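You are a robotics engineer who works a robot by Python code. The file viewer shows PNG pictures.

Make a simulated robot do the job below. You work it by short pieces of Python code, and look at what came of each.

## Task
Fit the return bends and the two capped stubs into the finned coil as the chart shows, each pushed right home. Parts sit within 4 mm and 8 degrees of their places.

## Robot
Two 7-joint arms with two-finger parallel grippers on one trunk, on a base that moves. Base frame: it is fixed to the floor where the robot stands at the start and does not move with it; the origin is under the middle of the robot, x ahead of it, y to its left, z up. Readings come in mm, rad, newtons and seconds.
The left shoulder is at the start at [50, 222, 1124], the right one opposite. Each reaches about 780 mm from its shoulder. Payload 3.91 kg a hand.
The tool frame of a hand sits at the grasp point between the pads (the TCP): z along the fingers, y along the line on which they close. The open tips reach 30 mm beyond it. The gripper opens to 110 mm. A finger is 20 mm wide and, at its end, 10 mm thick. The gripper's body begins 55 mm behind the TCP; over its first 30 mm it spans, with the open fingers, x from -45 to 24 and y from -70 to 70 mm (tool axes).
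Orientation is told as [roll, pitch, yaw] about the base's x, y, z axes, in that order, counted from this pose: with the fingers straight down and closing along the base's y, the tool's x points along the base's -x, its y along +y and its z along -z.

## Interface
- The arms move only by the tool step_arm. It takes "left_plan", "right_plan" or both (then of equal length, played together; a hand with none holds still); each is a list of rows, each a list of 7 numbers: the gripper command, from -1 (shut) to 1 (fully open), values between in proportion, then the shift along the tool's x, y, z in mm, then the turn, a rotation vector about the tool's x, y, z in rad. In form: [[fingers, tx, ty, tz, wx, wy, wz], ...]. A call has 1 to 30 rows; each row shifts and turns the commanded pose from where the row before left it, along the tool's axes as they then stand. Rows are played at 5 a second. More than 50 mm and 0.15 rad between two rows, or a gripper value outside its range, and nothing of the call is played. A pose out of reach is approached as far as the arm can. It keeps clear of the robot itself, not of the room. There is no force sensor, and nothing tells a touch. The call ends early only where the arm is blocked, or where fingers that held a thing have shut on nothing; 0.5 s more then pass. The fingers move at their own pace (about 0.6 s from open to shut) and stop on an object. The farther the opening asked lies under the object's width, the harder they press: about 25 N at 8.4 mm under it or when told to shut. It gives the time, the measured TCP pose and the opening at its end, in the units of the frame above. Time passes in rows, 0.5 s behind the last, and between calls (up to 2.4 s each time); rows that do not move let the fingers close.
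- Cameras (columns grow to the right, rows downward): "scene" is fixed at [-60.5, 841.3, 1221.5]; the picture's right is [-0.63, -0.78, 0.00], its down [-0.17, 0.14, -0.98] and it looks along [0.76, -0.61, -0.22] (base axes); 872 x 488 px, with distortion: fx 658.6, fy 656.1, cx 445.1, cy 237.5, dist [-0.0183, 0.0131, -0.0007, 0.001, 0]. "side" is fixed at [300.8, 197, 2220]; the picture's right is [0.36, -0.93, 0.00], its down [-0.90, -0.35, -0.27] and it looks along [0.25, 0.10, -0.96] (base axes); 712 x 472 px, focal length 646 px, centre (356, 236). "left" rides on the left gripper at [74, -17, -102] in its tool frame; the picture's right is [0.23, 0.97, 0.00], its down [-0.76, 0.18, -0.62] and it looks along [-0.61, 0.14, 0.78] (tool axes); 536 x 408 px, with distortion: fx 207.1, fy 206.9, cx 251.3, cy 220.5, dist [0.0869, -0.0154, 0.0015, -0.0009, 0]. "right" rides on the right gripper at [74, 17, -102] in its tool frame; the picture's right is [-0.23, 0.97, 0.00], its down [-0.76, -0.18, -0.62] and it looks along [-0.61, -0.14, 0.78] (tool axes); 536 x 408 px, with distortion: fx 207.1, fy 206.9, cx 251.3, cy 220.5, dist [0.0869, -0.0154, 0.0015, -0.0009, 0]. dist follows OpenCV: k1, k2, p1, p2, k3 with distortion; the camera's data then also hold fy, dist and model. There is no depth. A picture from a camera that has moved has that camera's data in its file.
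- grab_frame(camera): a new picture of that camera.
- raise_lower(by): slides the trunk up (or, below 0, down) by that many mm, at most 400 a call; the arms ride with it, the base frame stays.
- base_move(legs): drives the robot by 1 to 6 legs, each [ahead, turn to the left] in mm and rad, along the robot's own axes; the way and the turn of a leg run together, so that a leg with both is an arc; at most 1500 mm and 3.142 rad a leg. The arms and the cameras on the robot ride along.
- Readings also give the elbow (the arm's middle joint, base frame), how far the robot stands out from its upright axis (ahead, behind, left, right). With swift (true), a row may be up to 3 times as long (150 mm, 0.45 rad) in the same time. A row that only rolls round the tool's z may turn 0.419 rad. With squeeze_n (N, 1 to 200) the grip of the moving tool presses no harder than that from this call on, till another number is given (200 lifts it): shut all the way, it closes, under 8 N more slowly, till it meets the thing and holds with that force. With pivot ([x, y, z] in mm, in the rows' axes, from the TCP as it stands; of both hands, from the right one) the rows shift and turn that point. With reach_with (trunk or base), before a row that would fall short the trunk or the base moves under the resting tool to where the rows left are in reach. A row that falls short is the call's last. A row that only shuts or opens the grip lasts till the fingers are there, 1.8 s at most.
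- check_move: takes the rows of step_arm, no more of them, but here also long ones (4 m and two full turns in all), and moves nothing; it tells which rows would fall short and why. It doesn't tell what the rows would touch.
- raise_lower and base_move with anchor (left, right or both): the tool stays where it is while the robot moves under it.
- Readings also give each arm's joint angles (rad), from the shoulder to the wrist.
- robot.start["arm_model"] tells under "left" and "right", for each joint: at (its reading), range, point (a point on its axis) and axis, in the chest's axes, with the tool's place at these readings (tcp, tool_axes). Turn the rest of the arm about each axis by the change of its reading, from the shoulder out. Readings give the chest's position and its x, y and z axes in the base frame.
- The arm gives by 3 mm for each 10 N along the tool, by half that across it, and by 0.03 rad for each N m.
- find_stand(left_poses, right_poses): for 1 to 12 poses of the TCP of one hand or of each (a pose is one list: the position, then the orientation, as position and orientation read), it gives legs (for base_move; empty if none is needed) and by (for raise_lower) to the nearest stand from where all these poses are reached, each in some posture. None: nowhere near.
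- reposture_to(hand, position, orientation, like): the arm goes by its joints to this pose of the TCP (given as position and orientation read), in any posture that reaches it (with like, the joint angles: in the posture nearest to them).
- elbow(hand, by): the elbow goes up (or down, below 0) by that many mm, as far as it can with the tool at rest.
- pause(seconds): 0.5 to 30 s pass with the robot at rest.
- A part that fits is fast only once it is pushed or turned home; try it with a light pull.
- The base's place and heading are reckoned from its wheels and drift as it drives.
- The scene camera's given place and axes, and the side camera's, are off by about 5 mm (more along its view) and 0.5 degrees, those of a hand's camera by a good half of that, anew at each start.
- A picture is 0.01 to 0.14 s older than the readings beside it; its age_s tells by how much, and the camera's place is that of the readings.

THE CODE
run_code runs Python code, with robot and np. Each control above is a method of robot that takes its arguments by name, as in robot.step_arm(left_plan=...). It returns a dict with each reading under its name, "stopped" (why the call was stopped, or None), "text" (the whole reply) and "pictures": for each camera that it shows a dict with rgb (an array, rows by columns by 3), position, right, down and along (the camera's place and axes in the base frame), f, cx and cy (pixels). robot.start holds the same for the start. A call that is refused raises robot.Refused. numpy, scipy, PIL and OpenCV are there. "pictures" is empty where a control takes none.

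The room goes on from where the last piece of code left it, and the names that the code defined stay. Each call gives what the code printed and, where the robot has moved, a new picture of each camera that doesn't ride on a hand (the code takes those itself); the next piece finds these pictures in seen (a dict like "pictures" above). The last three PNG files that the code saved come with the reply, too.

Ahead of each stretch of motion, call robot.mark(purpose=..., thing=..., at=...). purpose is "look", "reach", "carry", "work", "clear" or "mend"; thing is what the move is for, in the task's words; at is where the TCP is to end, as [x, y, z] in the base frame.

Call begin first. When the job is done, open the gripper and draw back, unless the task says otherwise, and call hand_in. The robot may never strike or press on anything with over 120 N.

Request:
begin()

```text
The code runs in /workdir/runs/start0.
clock: 0.0
left_position: [389.5, 333.6, 1140.9]
left_orientation: [0.001, 0.0, 0.003]
left_finger_gap: 109.9
left_joint angles: [-0.344, 2.217, 0.62, 1.716, 2.197, -1.649, 0.482]
left_elbow: [126.7, 453.3, 1293.3]
right_position: [396.4, -71.7, 1120.7]
right_orientation: [0.0, 0.001, 0.0]
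right_finger_gap: 110.2
right_joint angles: [1.754, 0.401, -1.175, 1.677, -1.332, 2.011, -1.777]
right_elbow: [326.2, -322.4, 1183.9]
trunk travel left (down, up): [-366.0, 116.0]
robot x, y, heading: [-0.1, 0.6, 0.0]
stands out: [442.0, 293.0, 526.0, 388.0]
chest position: [1.2, -0.4, 1123.5]
chest axes: [[1.0, 0.0, 0.0], [0.0, 1.0, 0.0], [0.0, 0.0, 1.0]]
at 0 s; pictures: scene, side
```

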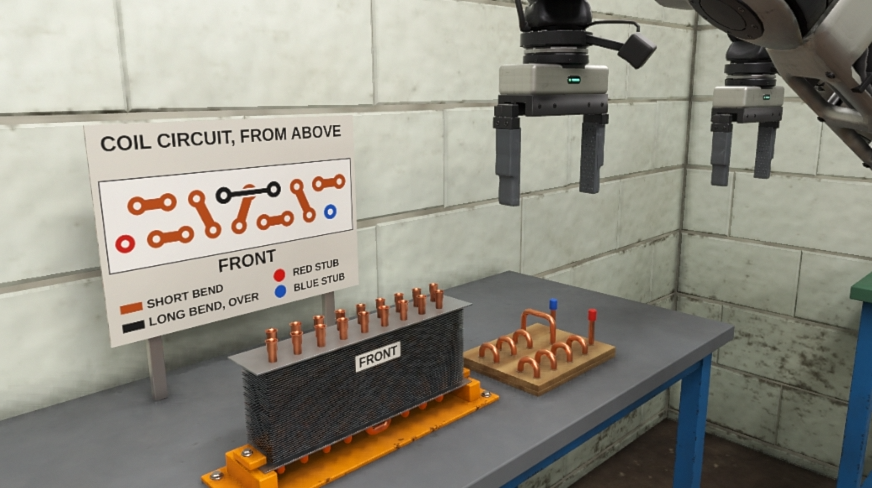

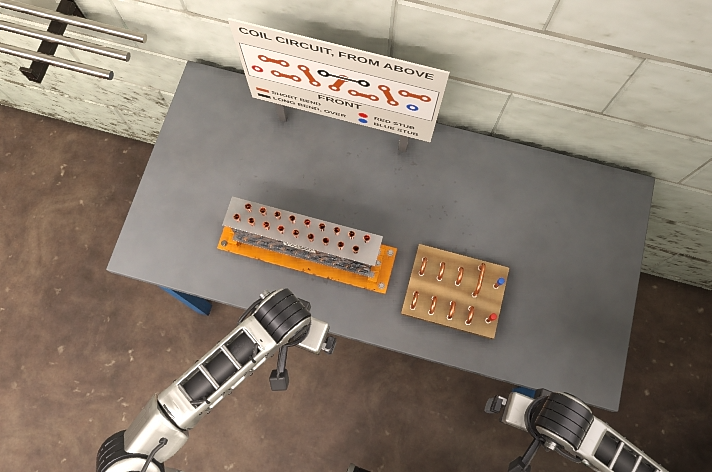

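```python
import cv2, json
from PIL import Image
S=robot.start
print(S.keys())
for k,v in S.items():
    if k not in('pictures','text'): print(k,v)
P=S['pictures']
for k,v in P.items():
    print(k,{a:b for a,b in v.items() if a!='rgb'})
def crop(im,box,s,name):
    x0,y0,x1,y1=box
    c=cv2.resize(np.ascontiguousarray(im[y0:y1,x0:x1]),None,fx=s,fy=s,interpolation=cv2.INTER_CUBIC)
    Image.fromarray(c).save(name)
crop(P['scene']['rgb'],(80,110,370,350),4,'a.png')
crop(P['scene']['rgb'],(220,270,630,420),3,'b.png')
crop(P['side']['rgb'],(210,180,520,350),4,'c.png')
```

```text
dict_keys(['stopped', 'text', 'clock', 'left_position', 'left_orientation', 'left_finger_gap', 'left_joint angles', 'left_elbow', 'right_position', 'right_orientation', 'right_finger_gap', 'right_joint angles', 'right_elbow', 'trunk travel left (down, up)', 'robot x, y, heading', 'stands out', 'chest position', 'chest axes', 'pictures', 'arm_model'])
stopped None
clock 0.0
left_position [389.5, 333.6, 1140.9]
left_orientation [0.001, 0.0, 0.003]
left_finger_gap 109.9
left_joint angles [-0.344, 2.217, 0.62, 1.716, 2.197, -1.649, 0.482]
left_elbow [126.7, 453.3, 1293.3]
right_position [396.4, -71.7, 1120.7]
right_orientation [0.0, 0.001, 0.0]
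right_finger_gap 110.2
right_joint angles [1.754, 0.401, -1.175, 1.677, -1.332, 2.011, -1.777]
right_elbow [326.2, -322.4, 1183.9]
trunk travel left (down, up) [-366.0, 116.0]
robot x, y, heading [-0.1, 0.6, 0.0]
stands out [442.0, 293.0, 526.0, 388.0]
chest position [1.2, -0.4, 1123.5]
chest axes [[1.0, 0.0, 0.0], [0.0, 1.0, 0.0], [0.0, 0.0, 1.0]]
arm_model {'left': {'at': [-0.34418, 2.21709, 0.62029, 1.71531, 2.19685, -1.64916, 0.48241], 'range': [[-1.15192, 2.96706], [-0.40143, 2.56563], [-2.56563, 2.56563], [0.03491, 2.51327], [-2.86234, 2.86234], [-2.00713, 2.00713], [-3.00197, 3.00197]], 'point': [[50.0, 157.8, 0.0], [50.0, 222.2, 0.0], [68.1, 293.5, 50.6], [128.9, 452.8, 171.9], [217.0, 425.1, 190.9], [390.1, 334.8, 206.4], [390.1, 334.8, 151.4]], 'axis': [[0.0, -1.0, 0.0], [0.9414, 0.0, -0.3374], [-0.2032, -0.7984, -0.5669], [0.328, 0.49, -0.8077], [-0.8837, 0.4613, -0.079], [-0.4628, -0.8865, -0.0002], [-0.0006, 0.0001, 1.0]], 'slides': [False, False, False, False, False, False, False], 'tcp': [390.2, 334.7, 16.4], 'tool_axes': [[-1.0, -0.0013, -0.0006], [-0.0013, 1.0, -0.0001], [0.0006, -0.0001, -1.0]]}, 'right': {'at': [1.75493, 0.4009, -1.17408, 1.67744, -1.33081, 2.00992, -1.77692], 'range': [[-1.15192, 2.96706], [-0.40143, 2.56563], [-2.56563, 2.56563], [0.03491, 2.51327], [-2.86234, 2.86234], [-2.00713, 2.00713], [-3.00197, 3.00197]], 'point': [[50.0, -157.8, 0.0], [50.0, -222.2, 0.0], [130.8, -257.1, 15.0], [325.0, -321.4, 59.1], [360.7, -245.7, 102.6], [397.0, -72.2, 185.8], [397.0, -72.2, 130.8]], 'axis': [[0.0, -1.0, 0.0], [0.183, 0.0, -0.9831], [0.9051, -0.3903, 0.1685], [-0.317, -0.3557, 0.8792], [0.1853, 0.8859, 0.4253], [-0.9788, 0.2047, 0.0001], [-0.0001, 0.0001, -1.0]], 'slides': [False, False, False, False, False, False, False], 'tcp': [397.0, -72.2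, -4.2], 'tool_axes': [[-1.0, 0.0001, 0.0001], [0.0001, 1.0, 0.0001], [-0.0001, 0.0001, -1.0]]}}
scene {'position': array([ -60.5,  841.3, 1221.5]), 'right': array([-0.627, -0.779,  0.   ]), 'down': array([-0.1687,  0.1358, -0.9763]), 'along': array([ 0.7605, -0.6122, -0.2166]), 'f': 658.6, 'cx': 445.1, 'cy': 237.5, 'fy': 656.1, 'dist': array([-0.0183,  0.0131, -0.0007,  0.001 ,  0.    ]), 'model': 'radial', 'age_s': 0.036}
right {'position': array([ 322.8,  -54.9, 1222. ]), 'right': array([2.280e-01, 9.736e-01, 2.000e-04]), 'down': array([ 0.7621, -0.1785,  0.6223]), 'along': array([ 0.6059, -0.1416, -0.7828]), 'f': 207.1, 'cx': 251.3, 'cy': 220.5, 'fy': 206.9, 'dist': array([ 0.0869, -0.0154,  0.0015, -0.0009,  0.    ]), 'model': 'radial', 'age_s': 0.032}
left {'position': array([ 315.8,  317.7, 1243.6]), 'right': array([-2.299e-01,  9.732e-01,  4.000e-04]), 'down': array([0.7604, 0.1793, 0.6243]), 'along': array([ 0.6074,  0.1439, -0.7812]), 'f': 207.1, 'cx': 251.3, 'cy': 220.5, 'fy': 206.9, 'dist': array([ 0.0869, -0.0154,  0.0015, -0.0009,  0.    ]), 'model': 'radial', 'age_s': 0.044}
side {'position': array([ 300.8,  197. , 2220. ]), 'right': array([ 0.3601, -0.9329,  0.    ]), 'down': array([-0.8985, -0.3468, -0.2691]), 'along': array([ 0.2511,  0.0969, -0.9631]), 'f': 645.5, 'cx': 356.0, 'cy': 236.0, 'age_s': 0.049}
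at 0 s; pictures: a.png, b.png, c.png
```

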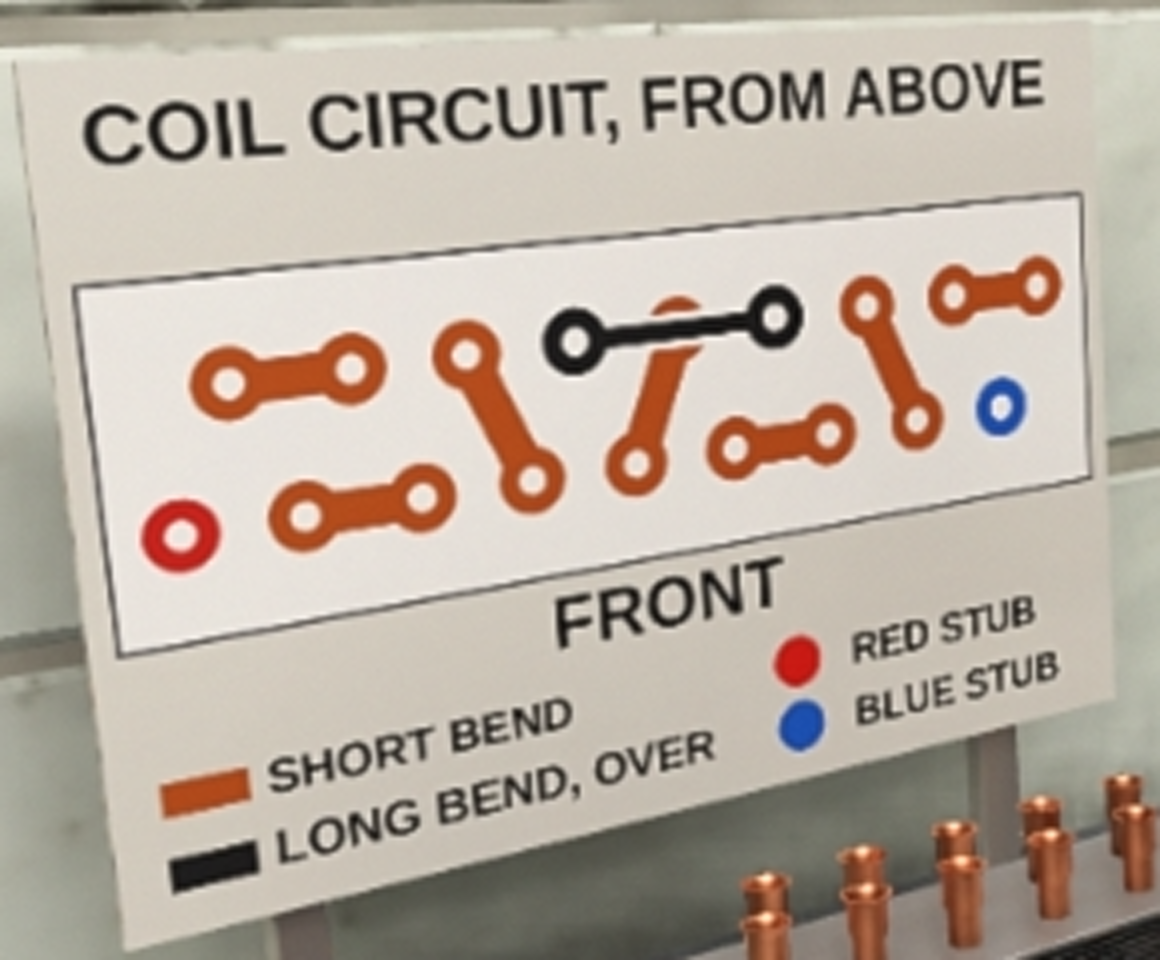

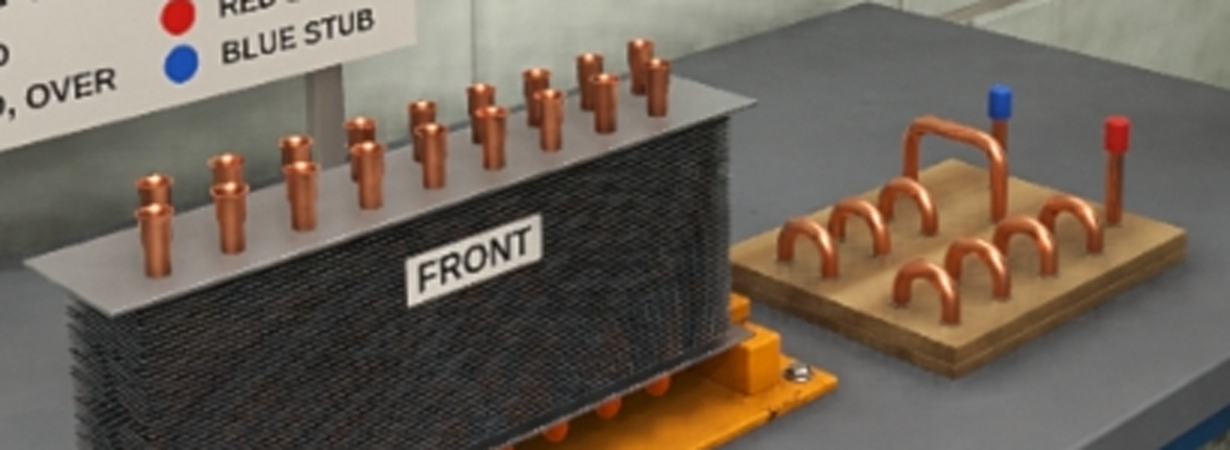

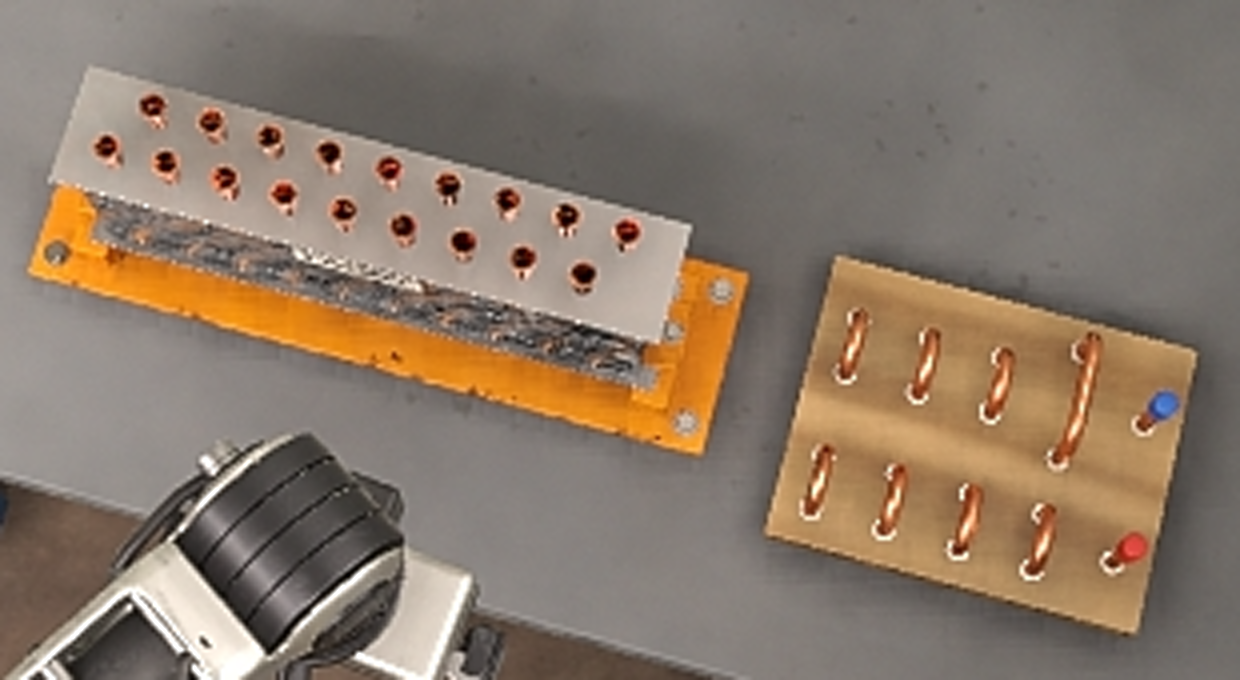

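```python
crop(P['left']['rgb'],(0,0,536,408),2,'a.png')
crop(P['right']['rgb'],(0,0,536,408),2,'b.png')
```

```text
at 0 s; pictures: a.png, b.png
```

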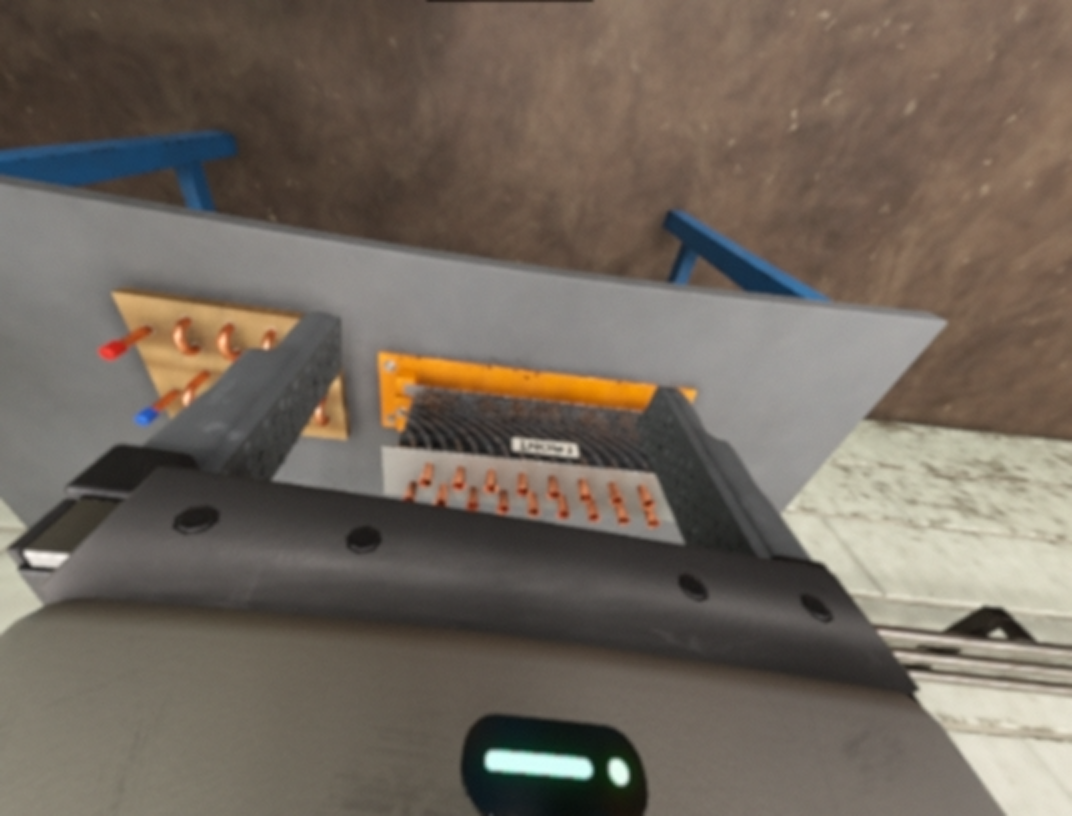

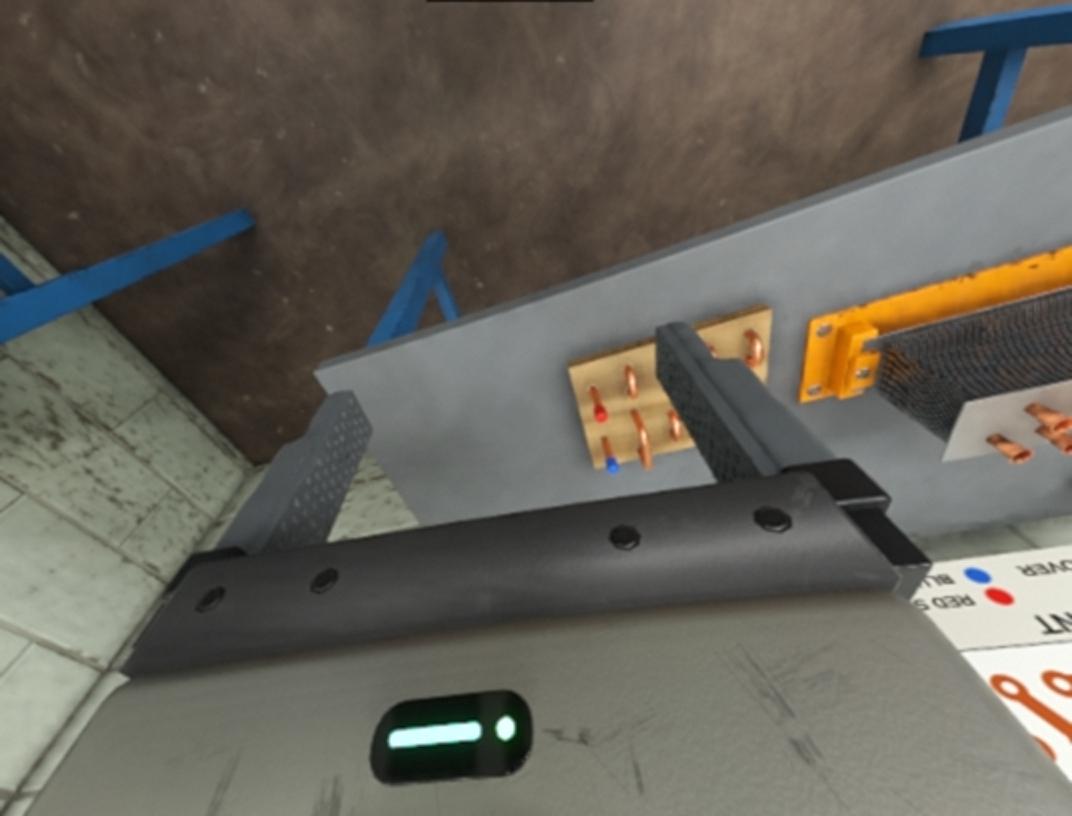

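```python
from scipy.spatial.transform import Rotation as Rot
from scipy.optimize import least_squares
def camR(c): 
    R=np.array([c['right'],c['down'],c['along']],float)
    u,s,vt=np.linalg.svd(R); return u@vt
def Kd(c):
    K=np.array([[c['f'],0,c['cx']],[0,c.get('fy',c['f']),c['cy']],[0,0,1.]])
    return K,np.array(c.get('dist',np.zeros(5)),float)
def proj(c,X):
    X=np.atleast_2d(np.array(X,float)); R=camR(c); K,d=Kd(c)
    Y=(X-np.array(c['position']))@R.T
    p,_=cv2.projectPoints(Y,np.zeros(3),np.zeros(3),K,d)
    return p.reshape(-1,2)
def ray(c,uv):
    K,d=Kd(c)
    n=cv2.undistortPointsIter(np.array(uv,float).reshape(-1,1,2),K,d,None,None,(3,100,1e-9)).reshape(-1,2)
    v=np.c_[n,np.ones(len(n))]@camR(c)
    return v/np.linalg.norm(v,axis=1,keepdims=True)
def atz(c,uv,z):
    v=ray(c,uv); o=np.array(c['position']); return o+v*((z-o[2])/v[:,2:3])
def tri(obs):
    A=np.zeros((3,3));b=np.zeros(3);L=[]
    for c,uv in obs:
        v=ray(c,uv)[0];o=np.array(c['position']);M=np.eye(3)-np.outer(v,v);A+=M;b+=M@o;L.append((M,o))
    X=np.linalg.solve(A,b)
    return X,[round(float(np.linalg.norm(M@(X-o))),1) for M,o in L]
def gcrop(im,box,s,name,pts=None,step=10):
    x0,y0,x1,y1=box
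    c=cv2.resize(np.ascontiguousarray(im[y0:y1,x0:x1]),None,fx=s,fy=s,interpolation=cv2.INTER_CUBIC)
    if step:
        for x in range((x0+step-1)//step*step,x1,step):
            X=int((x-x0+.5)*s); cv2.line(c,(X,0),(X,8),(0,255,255),1); cv2.putText(c,str(x),(X-12,20),0,.38,(0,255,255),1)
        for y in range((y0+step-1)//step*step,y1,step):
            Y=int((y-y0+.5)*s); cv2.line(c,(0,Y),(8,Y),(0,255,255),1); cv2.putText(c,str(y),(10,Y+4),0,.38,(0,255,255),1)
    if pts is not None:
        for p in pts:
            q=(int(round(((p[0]-x0+.5)*s-.5))),int(round(((p[1]-y0+.5)*s-.5))))
            if abs(q[0])<1e4 and abs(q[1])<1e4: cv2.circle(c,q,1,(0,255,0),-1)
    Image.fromarray(c).save(name)
np.set_printoptions(precision=2,suppress=True,linewidth=150)
gcrop(P['scene']['rgb'],(250,300,360,370),12,'a.png')
gcrop(P['scene']['rgb'],(350,275,460,345),12,'b.png')
gcrop(P['side']['rgb'],(220,192,390,270),8,'c.png')
```

```text
at 0 s; pictures: a.png, b.png, c.png
```

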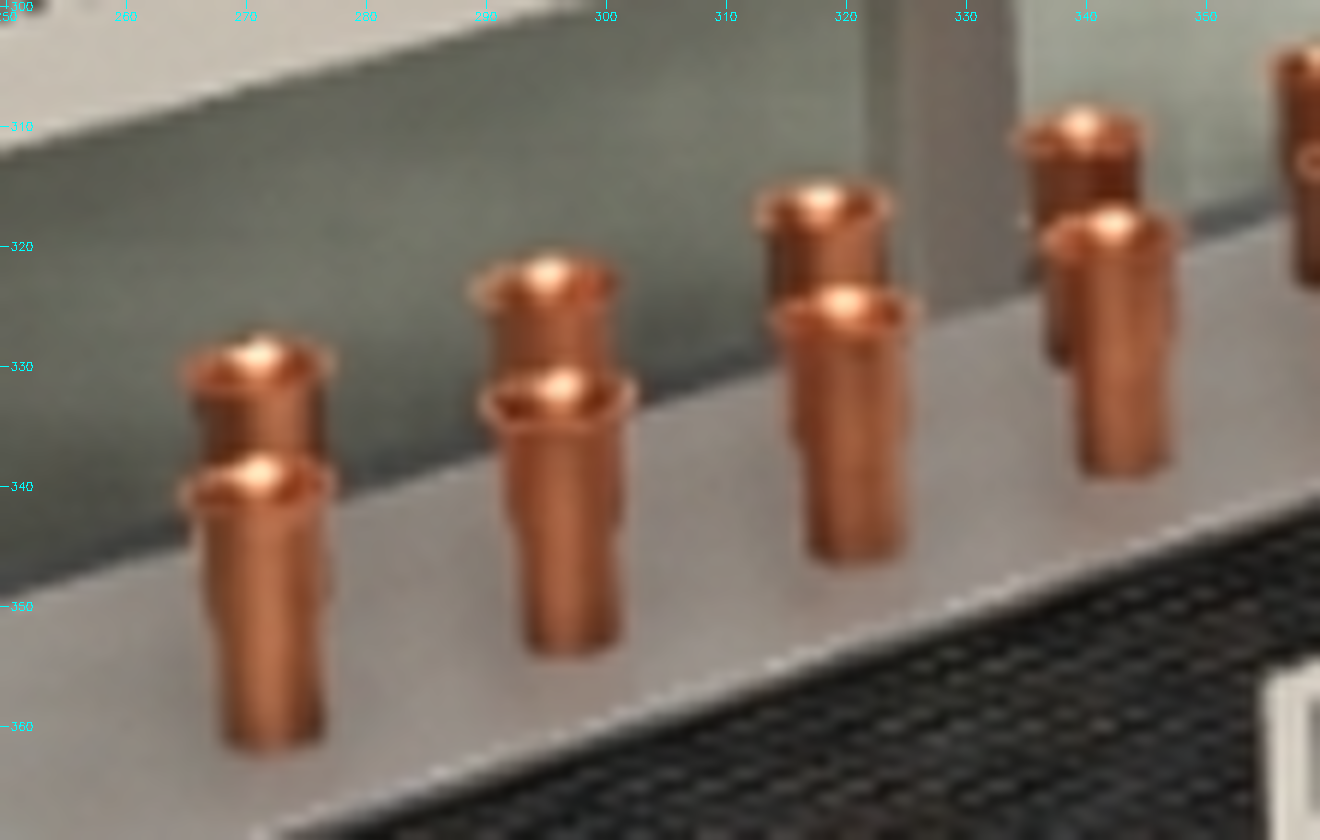

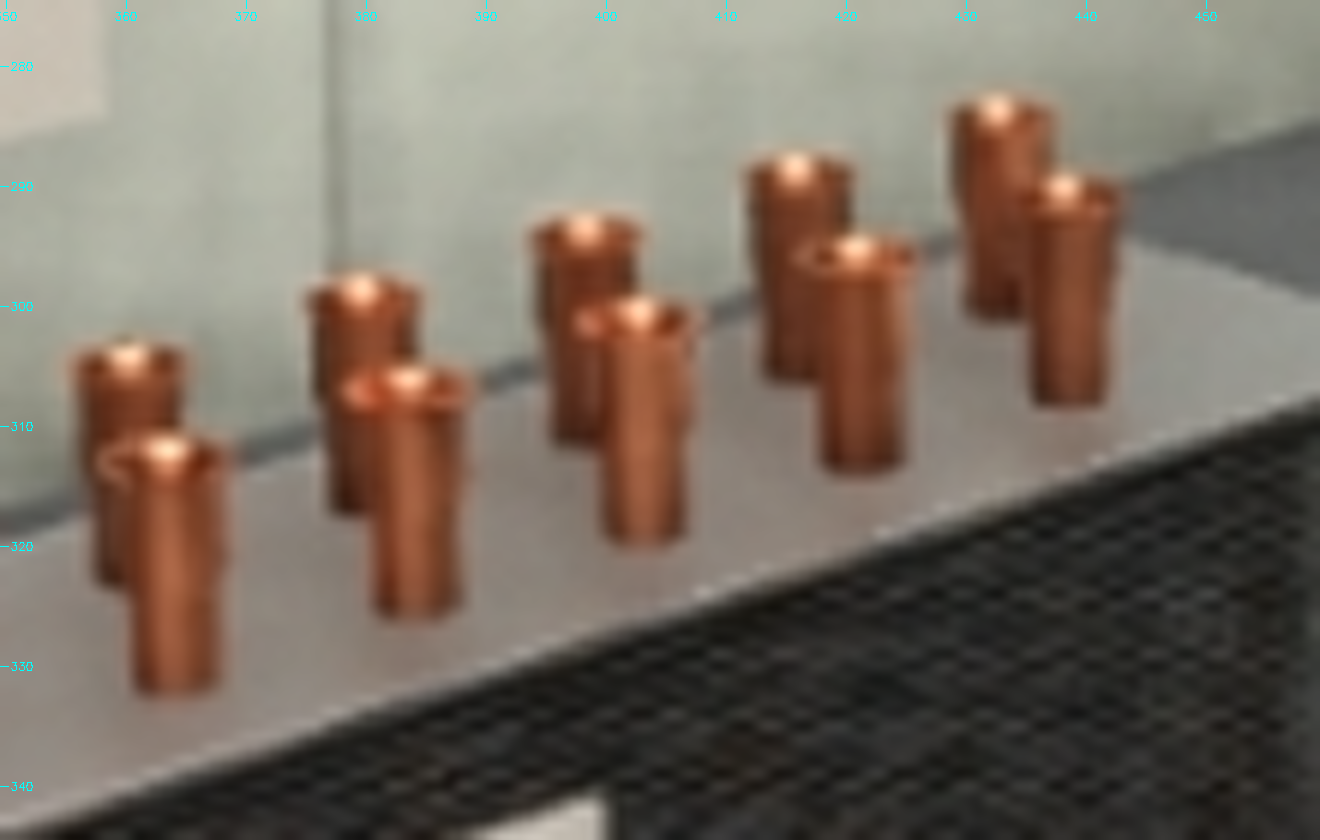

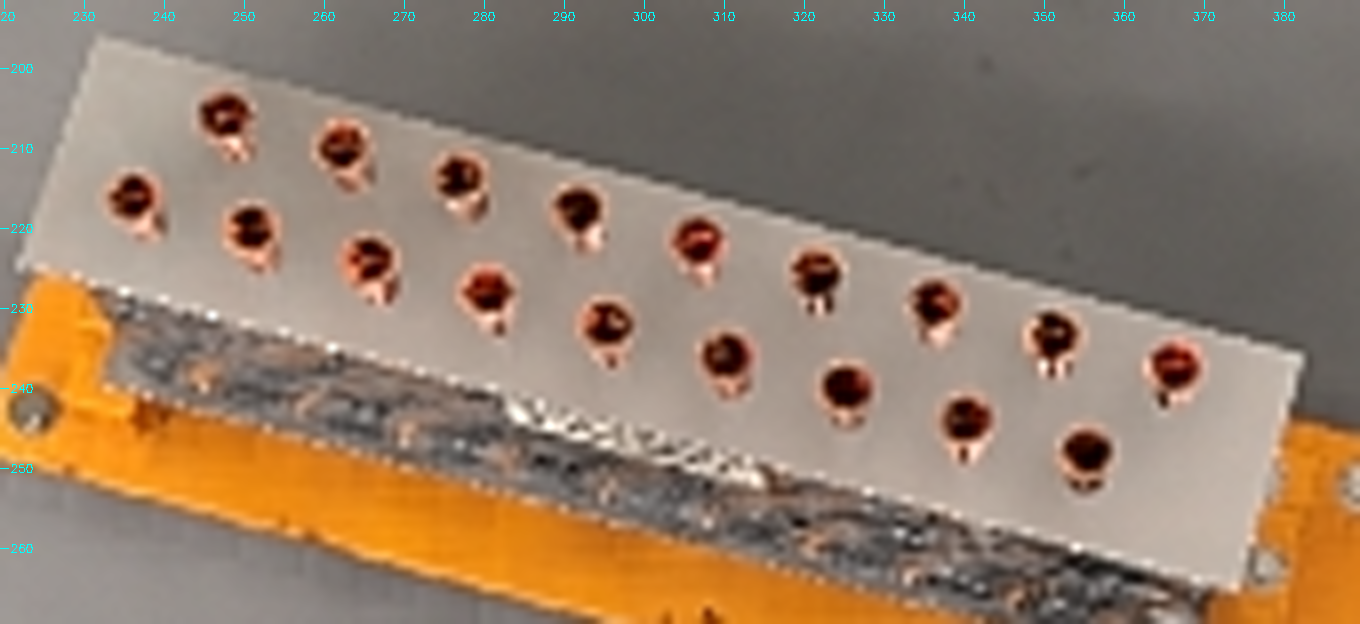

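```python
def un(p,box,s): return (np.array(p,float)+.5)/s-.5+np.array(box[:2])
scF=np.r_[un([(259,487),(558,400),(845,314),(1112,235)],(250,300),12),un([(165,461),(408,388),(638,319),(857,256),(1068,195)],(350,275),12)]
scB=np.r_[un([(258,367),(547,284),(823,208),(1082,133)],(250,300),12),un([(130,364),(363,297),(587,235),(799,172),(1002,114)],(350,275),12)]
sdF=un([(132,196),(251,228),(368,259),(488,291),(606,323),(726,356),(846,387),(966,419),(1086,451)],(220,192),8)
sdB=un([(225,114),(342,145),(460,176),(578,208),(697,240),(816,271),(935,302),(1053,333),(1175,366)],(220,192),8)
for n,a,b in(('F',scF,sdF),('B',scB,sdB)):
    for i in range(9): print(n,i,*tri([(P['scene'],a[i]),(P['side'],b[i])]))
gcrop(P['scene']['rgb'],(460,290,620,400),8,'a.png')
gcrop(P['side']['rgb'],(395,238,515,345),9,'b.png')
gcrop(P['right']['rgb'],(275,145,395,245),9,'c.png')
```

```text
F 0 [580.58 567.86 958.41] [0.4, 0.4]
F 1 [583.91 536.36 958.24] [0.1, 0.1]
F 2 [586.89 504.99 958.72] [0.2, 0.2]
F 3 [590.27 473.41 958.68] [0.1, 0.1]
F 4 [593.31 442.22 958.78] [0.2, 0.2]
F 5 [596.29 410.59 959.09] [0.4, 0.4]
F 6 [599.6  379.1  959.38] [0.4, 0.4]
F 7 [602.71 347.67 959.42] [0.3, 0.3]
F 8 [605.65 316.22 959.67] [0.2, 0.2]
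B 0 [609.49 554.7  958.34] [0.3, 0.3]
B 1 [612.61 523.35 958.61] [0.2, 0.2]
B 2 [615.81 491.83 958.59] [0.2, 0.2]
B 3 [618.81 460.43 958.91] [0.0, 0.0]
B 4 [621.89 428.86 958.96] [0.1, 0.1]
B 5 [625.17 397.48 959.17] [0.2, 0.2]
B 6 [628.34 366.08 959.25] [0.0, 0.0]
B 7 [631.27 334.98 959.91] [0.1, 0.1]
B 8 [634.43 303.19 960.04] [0.2, 0.2]
at 0 s; pictures: a.png, b.png, c.png
```

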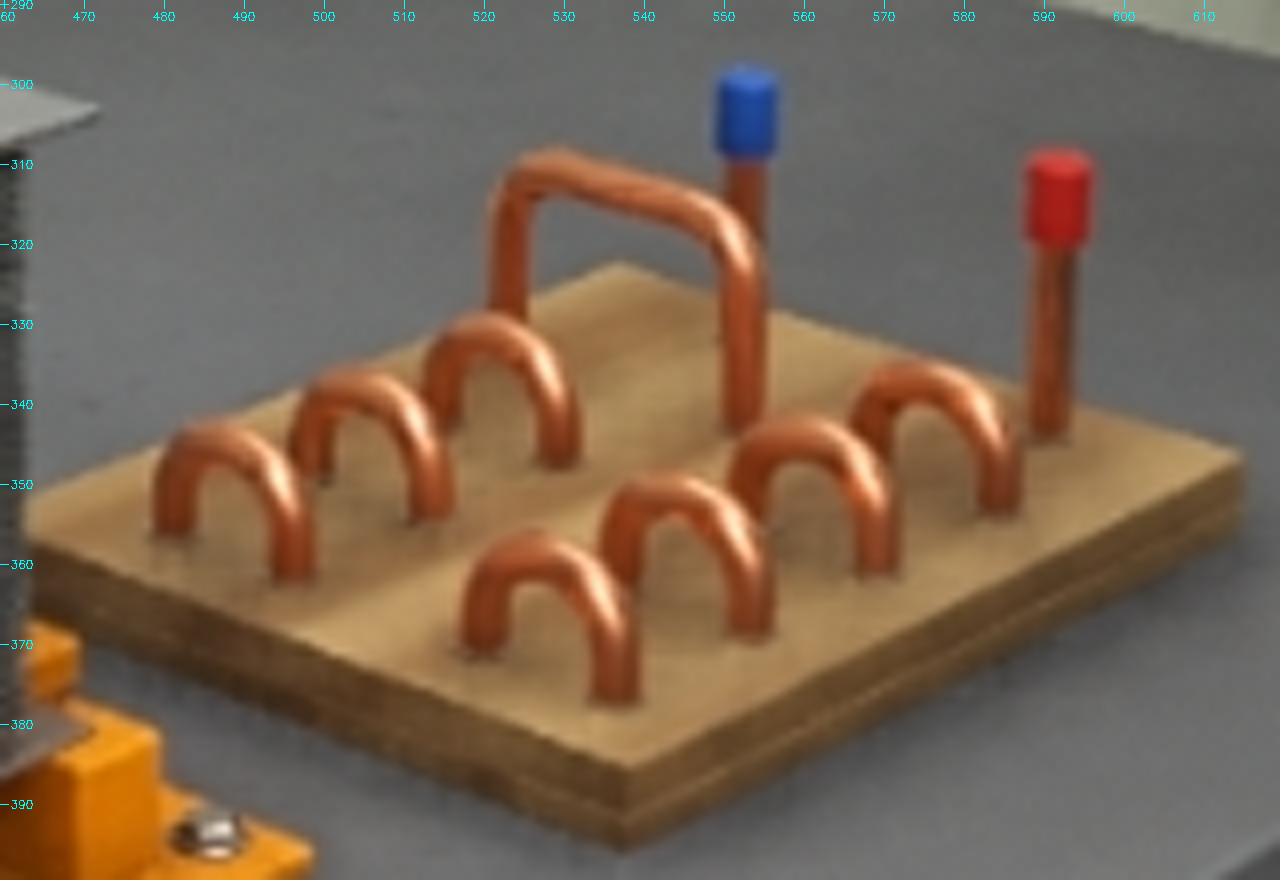

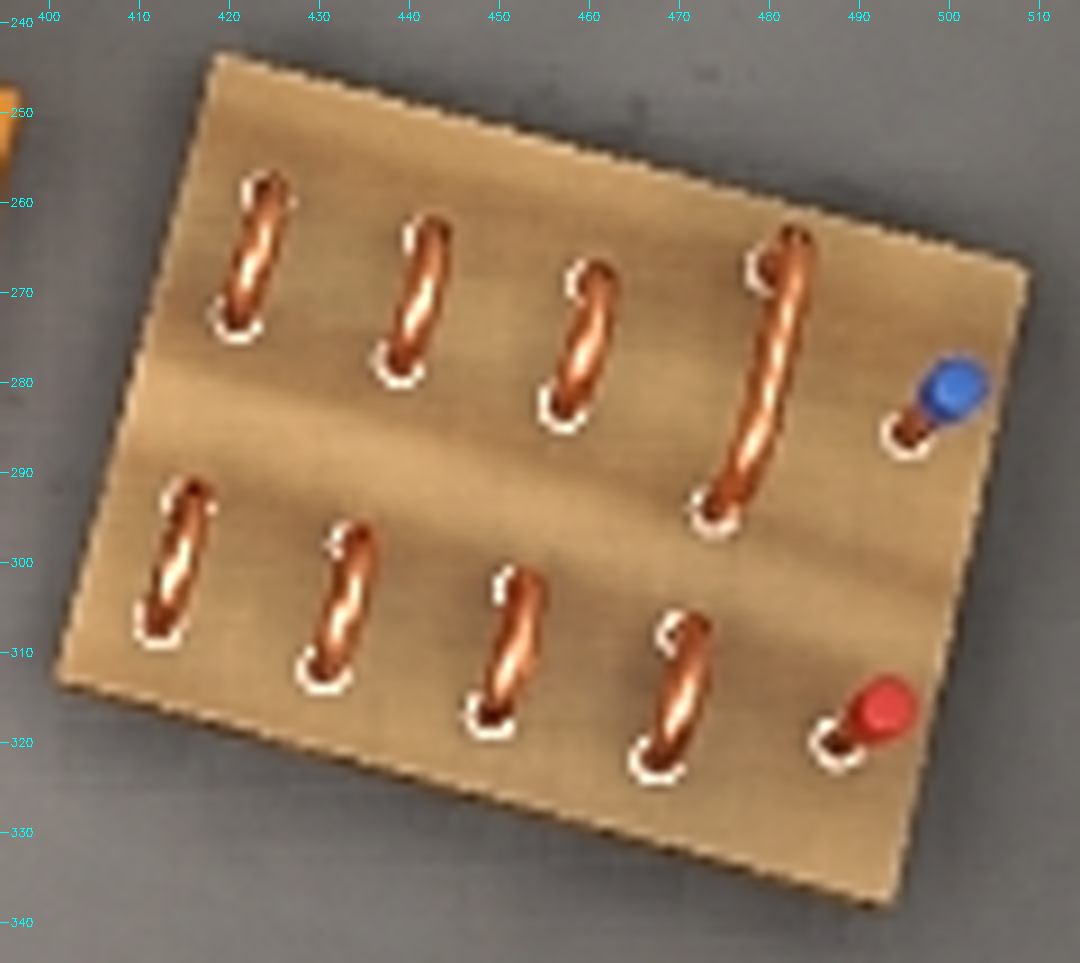

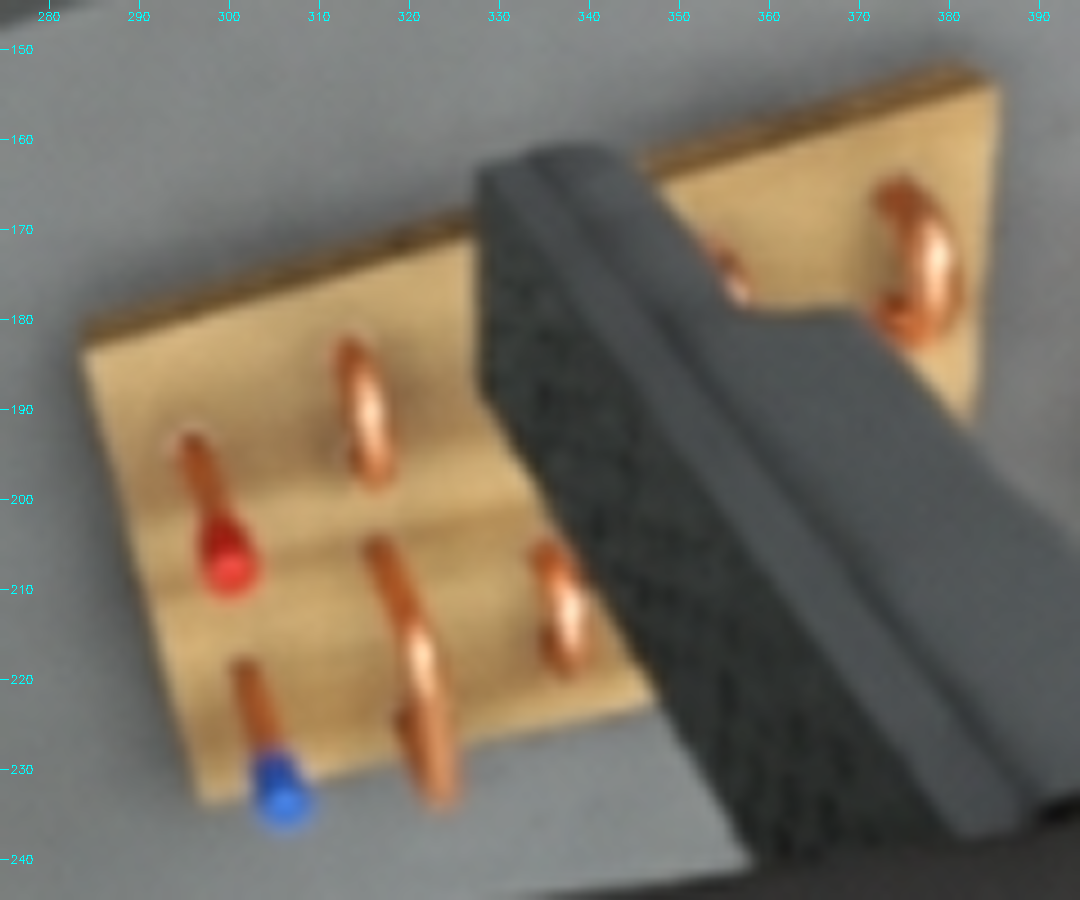

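```python
A=lambda p:un(p,(460,290),8); Bq=lambda p:un(p,(395,238),9); C=lambda p:un(p,(275,145),9)
tr={'cFL':((631,768),(57,680),(1000,88)),'cFR':((1243,456),(895,902),(80,348)),'cBR':((622,261),(1030,268),(201,807)),
'redtop':((1059,158),(887,708),(229,570)),'bluetop':((747,76),(955,386),(285,801)),
'redbase':((1048,432),(839,743),(190,443)),
'f0n':((614,699),(159,623),(897,194)),'f0f':((484,650),(188,503),None),
'f1n':((750,635),(324,669),None),'f2n':((877,570),(490,714),None),'f3n':((997,510),(656,760),(349,349)),
'b0n':((293,576),(237,318),None),'b0f':((174,533),(267,196),None),'b1n':((431,516),(399,362),None),'b2n':((558,461),(563,408),(546,551)),'Ln':((743,428),(715,510),(378,547))}
for k,(a,b,c) in tr.items():
    o=[(P['scene'],A(a)),(P['side'],Bq(b))]
    X,e=tri(o); print(k,X,e,'' if c is None else (proj(P['right'],X)[0]-C(c),atz(P['right'],C(c),X[2])))
print('tops')
for k,a,b in(('f0',(540,533),(180,555)),('b0',(222,423),(258,252)),('L',(630,170),(775,365))):
    print(k,*tri([(P['scene'],A(a)),(P['side'],Bq(b))]))
print(tri([(P['scene'],A((627,852))),(P['side'],Bq((55,688)))]))
```

```text
cFL [540.85 183.87 806.19] [0.4, 0.4] (array([ 8.99, -2.35]), array([[541.59, 168.27, 806.19]]))
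cFR [563.15 -23.71 806.78] [0.5, 0.5] (array([5.8 , 1.29]), array([[556.92, -35.89, 806.78]]))
cBR [724.19  -7.01 808.4 ] [0.0, 0.0] (array([5.71, 1.15]), array([[716.6 , -21.44, 808.4 ]]))
redtop [594.08   1.81 869.35] [0.8, 0.8] (array([7.64, 1.65]), array([[586.25, -13.13, 869.35]]))
bluetop [672.7   10.13 869.16] [0.6, 0.6] (array([7.36, 2.43]), array([[661.41,  -5.62, 869.16]]))
redbase [594.47   1.01 808.65] [0.3, 0.3] (array([6.04, 0.69]), array([[589.41, -12.27, 808.65]]))
f0n [562.88 165.27 806.54] [0.2, 0.2] (array([ 8.02, -1.37]), array([[562.09, 150.33, 806.54]]))
f0f [593.43 168.66 806.74] [0.2, 0.2] 
f1n [566.73 123.78 806.51] [0.2, 0.2] 
f2n [570.79  82.43 807.39] [0.3, 0.3] 
f3n [574.7   41.23 808.  ] [0.4, 0.4] (array([ 6.15, -0.18]), array([[571.97,  28.15, 808.  ]]))
b0n [641.65 173.   806.9 ] [0.2, 0.2] 
b0f [673.57 176.18 806.44] [0.2, 0.2] 
b1n [645.35 131.72 807.57] [0.0, 0.0] 
b2n [649.37  90.36 807.56] [0.5, 0.5] (array([6.45, 0.16]), array([[645.42,  75.74, 807.56]]))
Ln [638.26  46.96 807.55] [0.1, 0.1] (array([6.06, 0.34]), array([[633.95,  33.08, 807.55]]))
tops
f0 [576.76 168.32 835.4 ] [2.6, 2.6]
b0 [654.63 176.33 835.07] [3.3, 3.3]
L [666.27  51.13 857.89] [2.0, 2.0]
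(array([541.62, 183.44, 789.27]), [0.3, 0.3])
at 0 s; pictures: none, as the robot has not moved
```

```python
gcrop(P['left']['rgb'],(180,170,360,280),7,'a.png')
gcrop(P['left']['rgb'],(40,135,190,250),8,'b.png')
gcrop(P['scene']['rgb'],(480,50,630,215),6,'c.png')
# table edge & chart
print(atz(P['side'],[(107,270),(620,408),(654,178),(188,61)],789))
print(tri([(P['scene'],(84,125)),(P['side'],(228,19))]),tri([(P['scene'],(353,115)),(P['side'],(449,71))]),tri([(P['scene'],(111,347)),(P['side'],(252,97))]),tri([(P['scene'],(358,284)),(P['side'],(431,142))]))
y0=np.radians(5.7)
poses=[[575,155,850,0,0,y0],[668,0,880,0,0,y0],[665,40,870,0,0,y0],[578,556,1080,0,0,y0],[608,527,1050,0,0,y0+np.pi/2],[630,307,1000,0,0,y0+np.pi/2],[590,-10,880,0,0,y0]]
print(robot.find_stand(left_poses=poses)['text'])
```

```text
[[ 395.75  839.09  789.  ]
 [ 520.58 -324.42  789.  ]
 [1059.87 -264.23  789.  ]
 [ 945.36  894.26  789.  ]]
(array([ 874.26,  671.6 , 1181.43]), [0.3, 0.3]) (array([ 917.08,  255.35, 1183.94]), [1.1, 1.1]) (array([870.95, 671.69, 884.66]), [0.2, 0.2]) (array([913.75, 254.51, 885.88]), [1.5, 1.5])
legs: [[225.0, 0.0]]
by: 100.0
at 0 s; pictures: scene, side, a.png, b.png, c.png
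```

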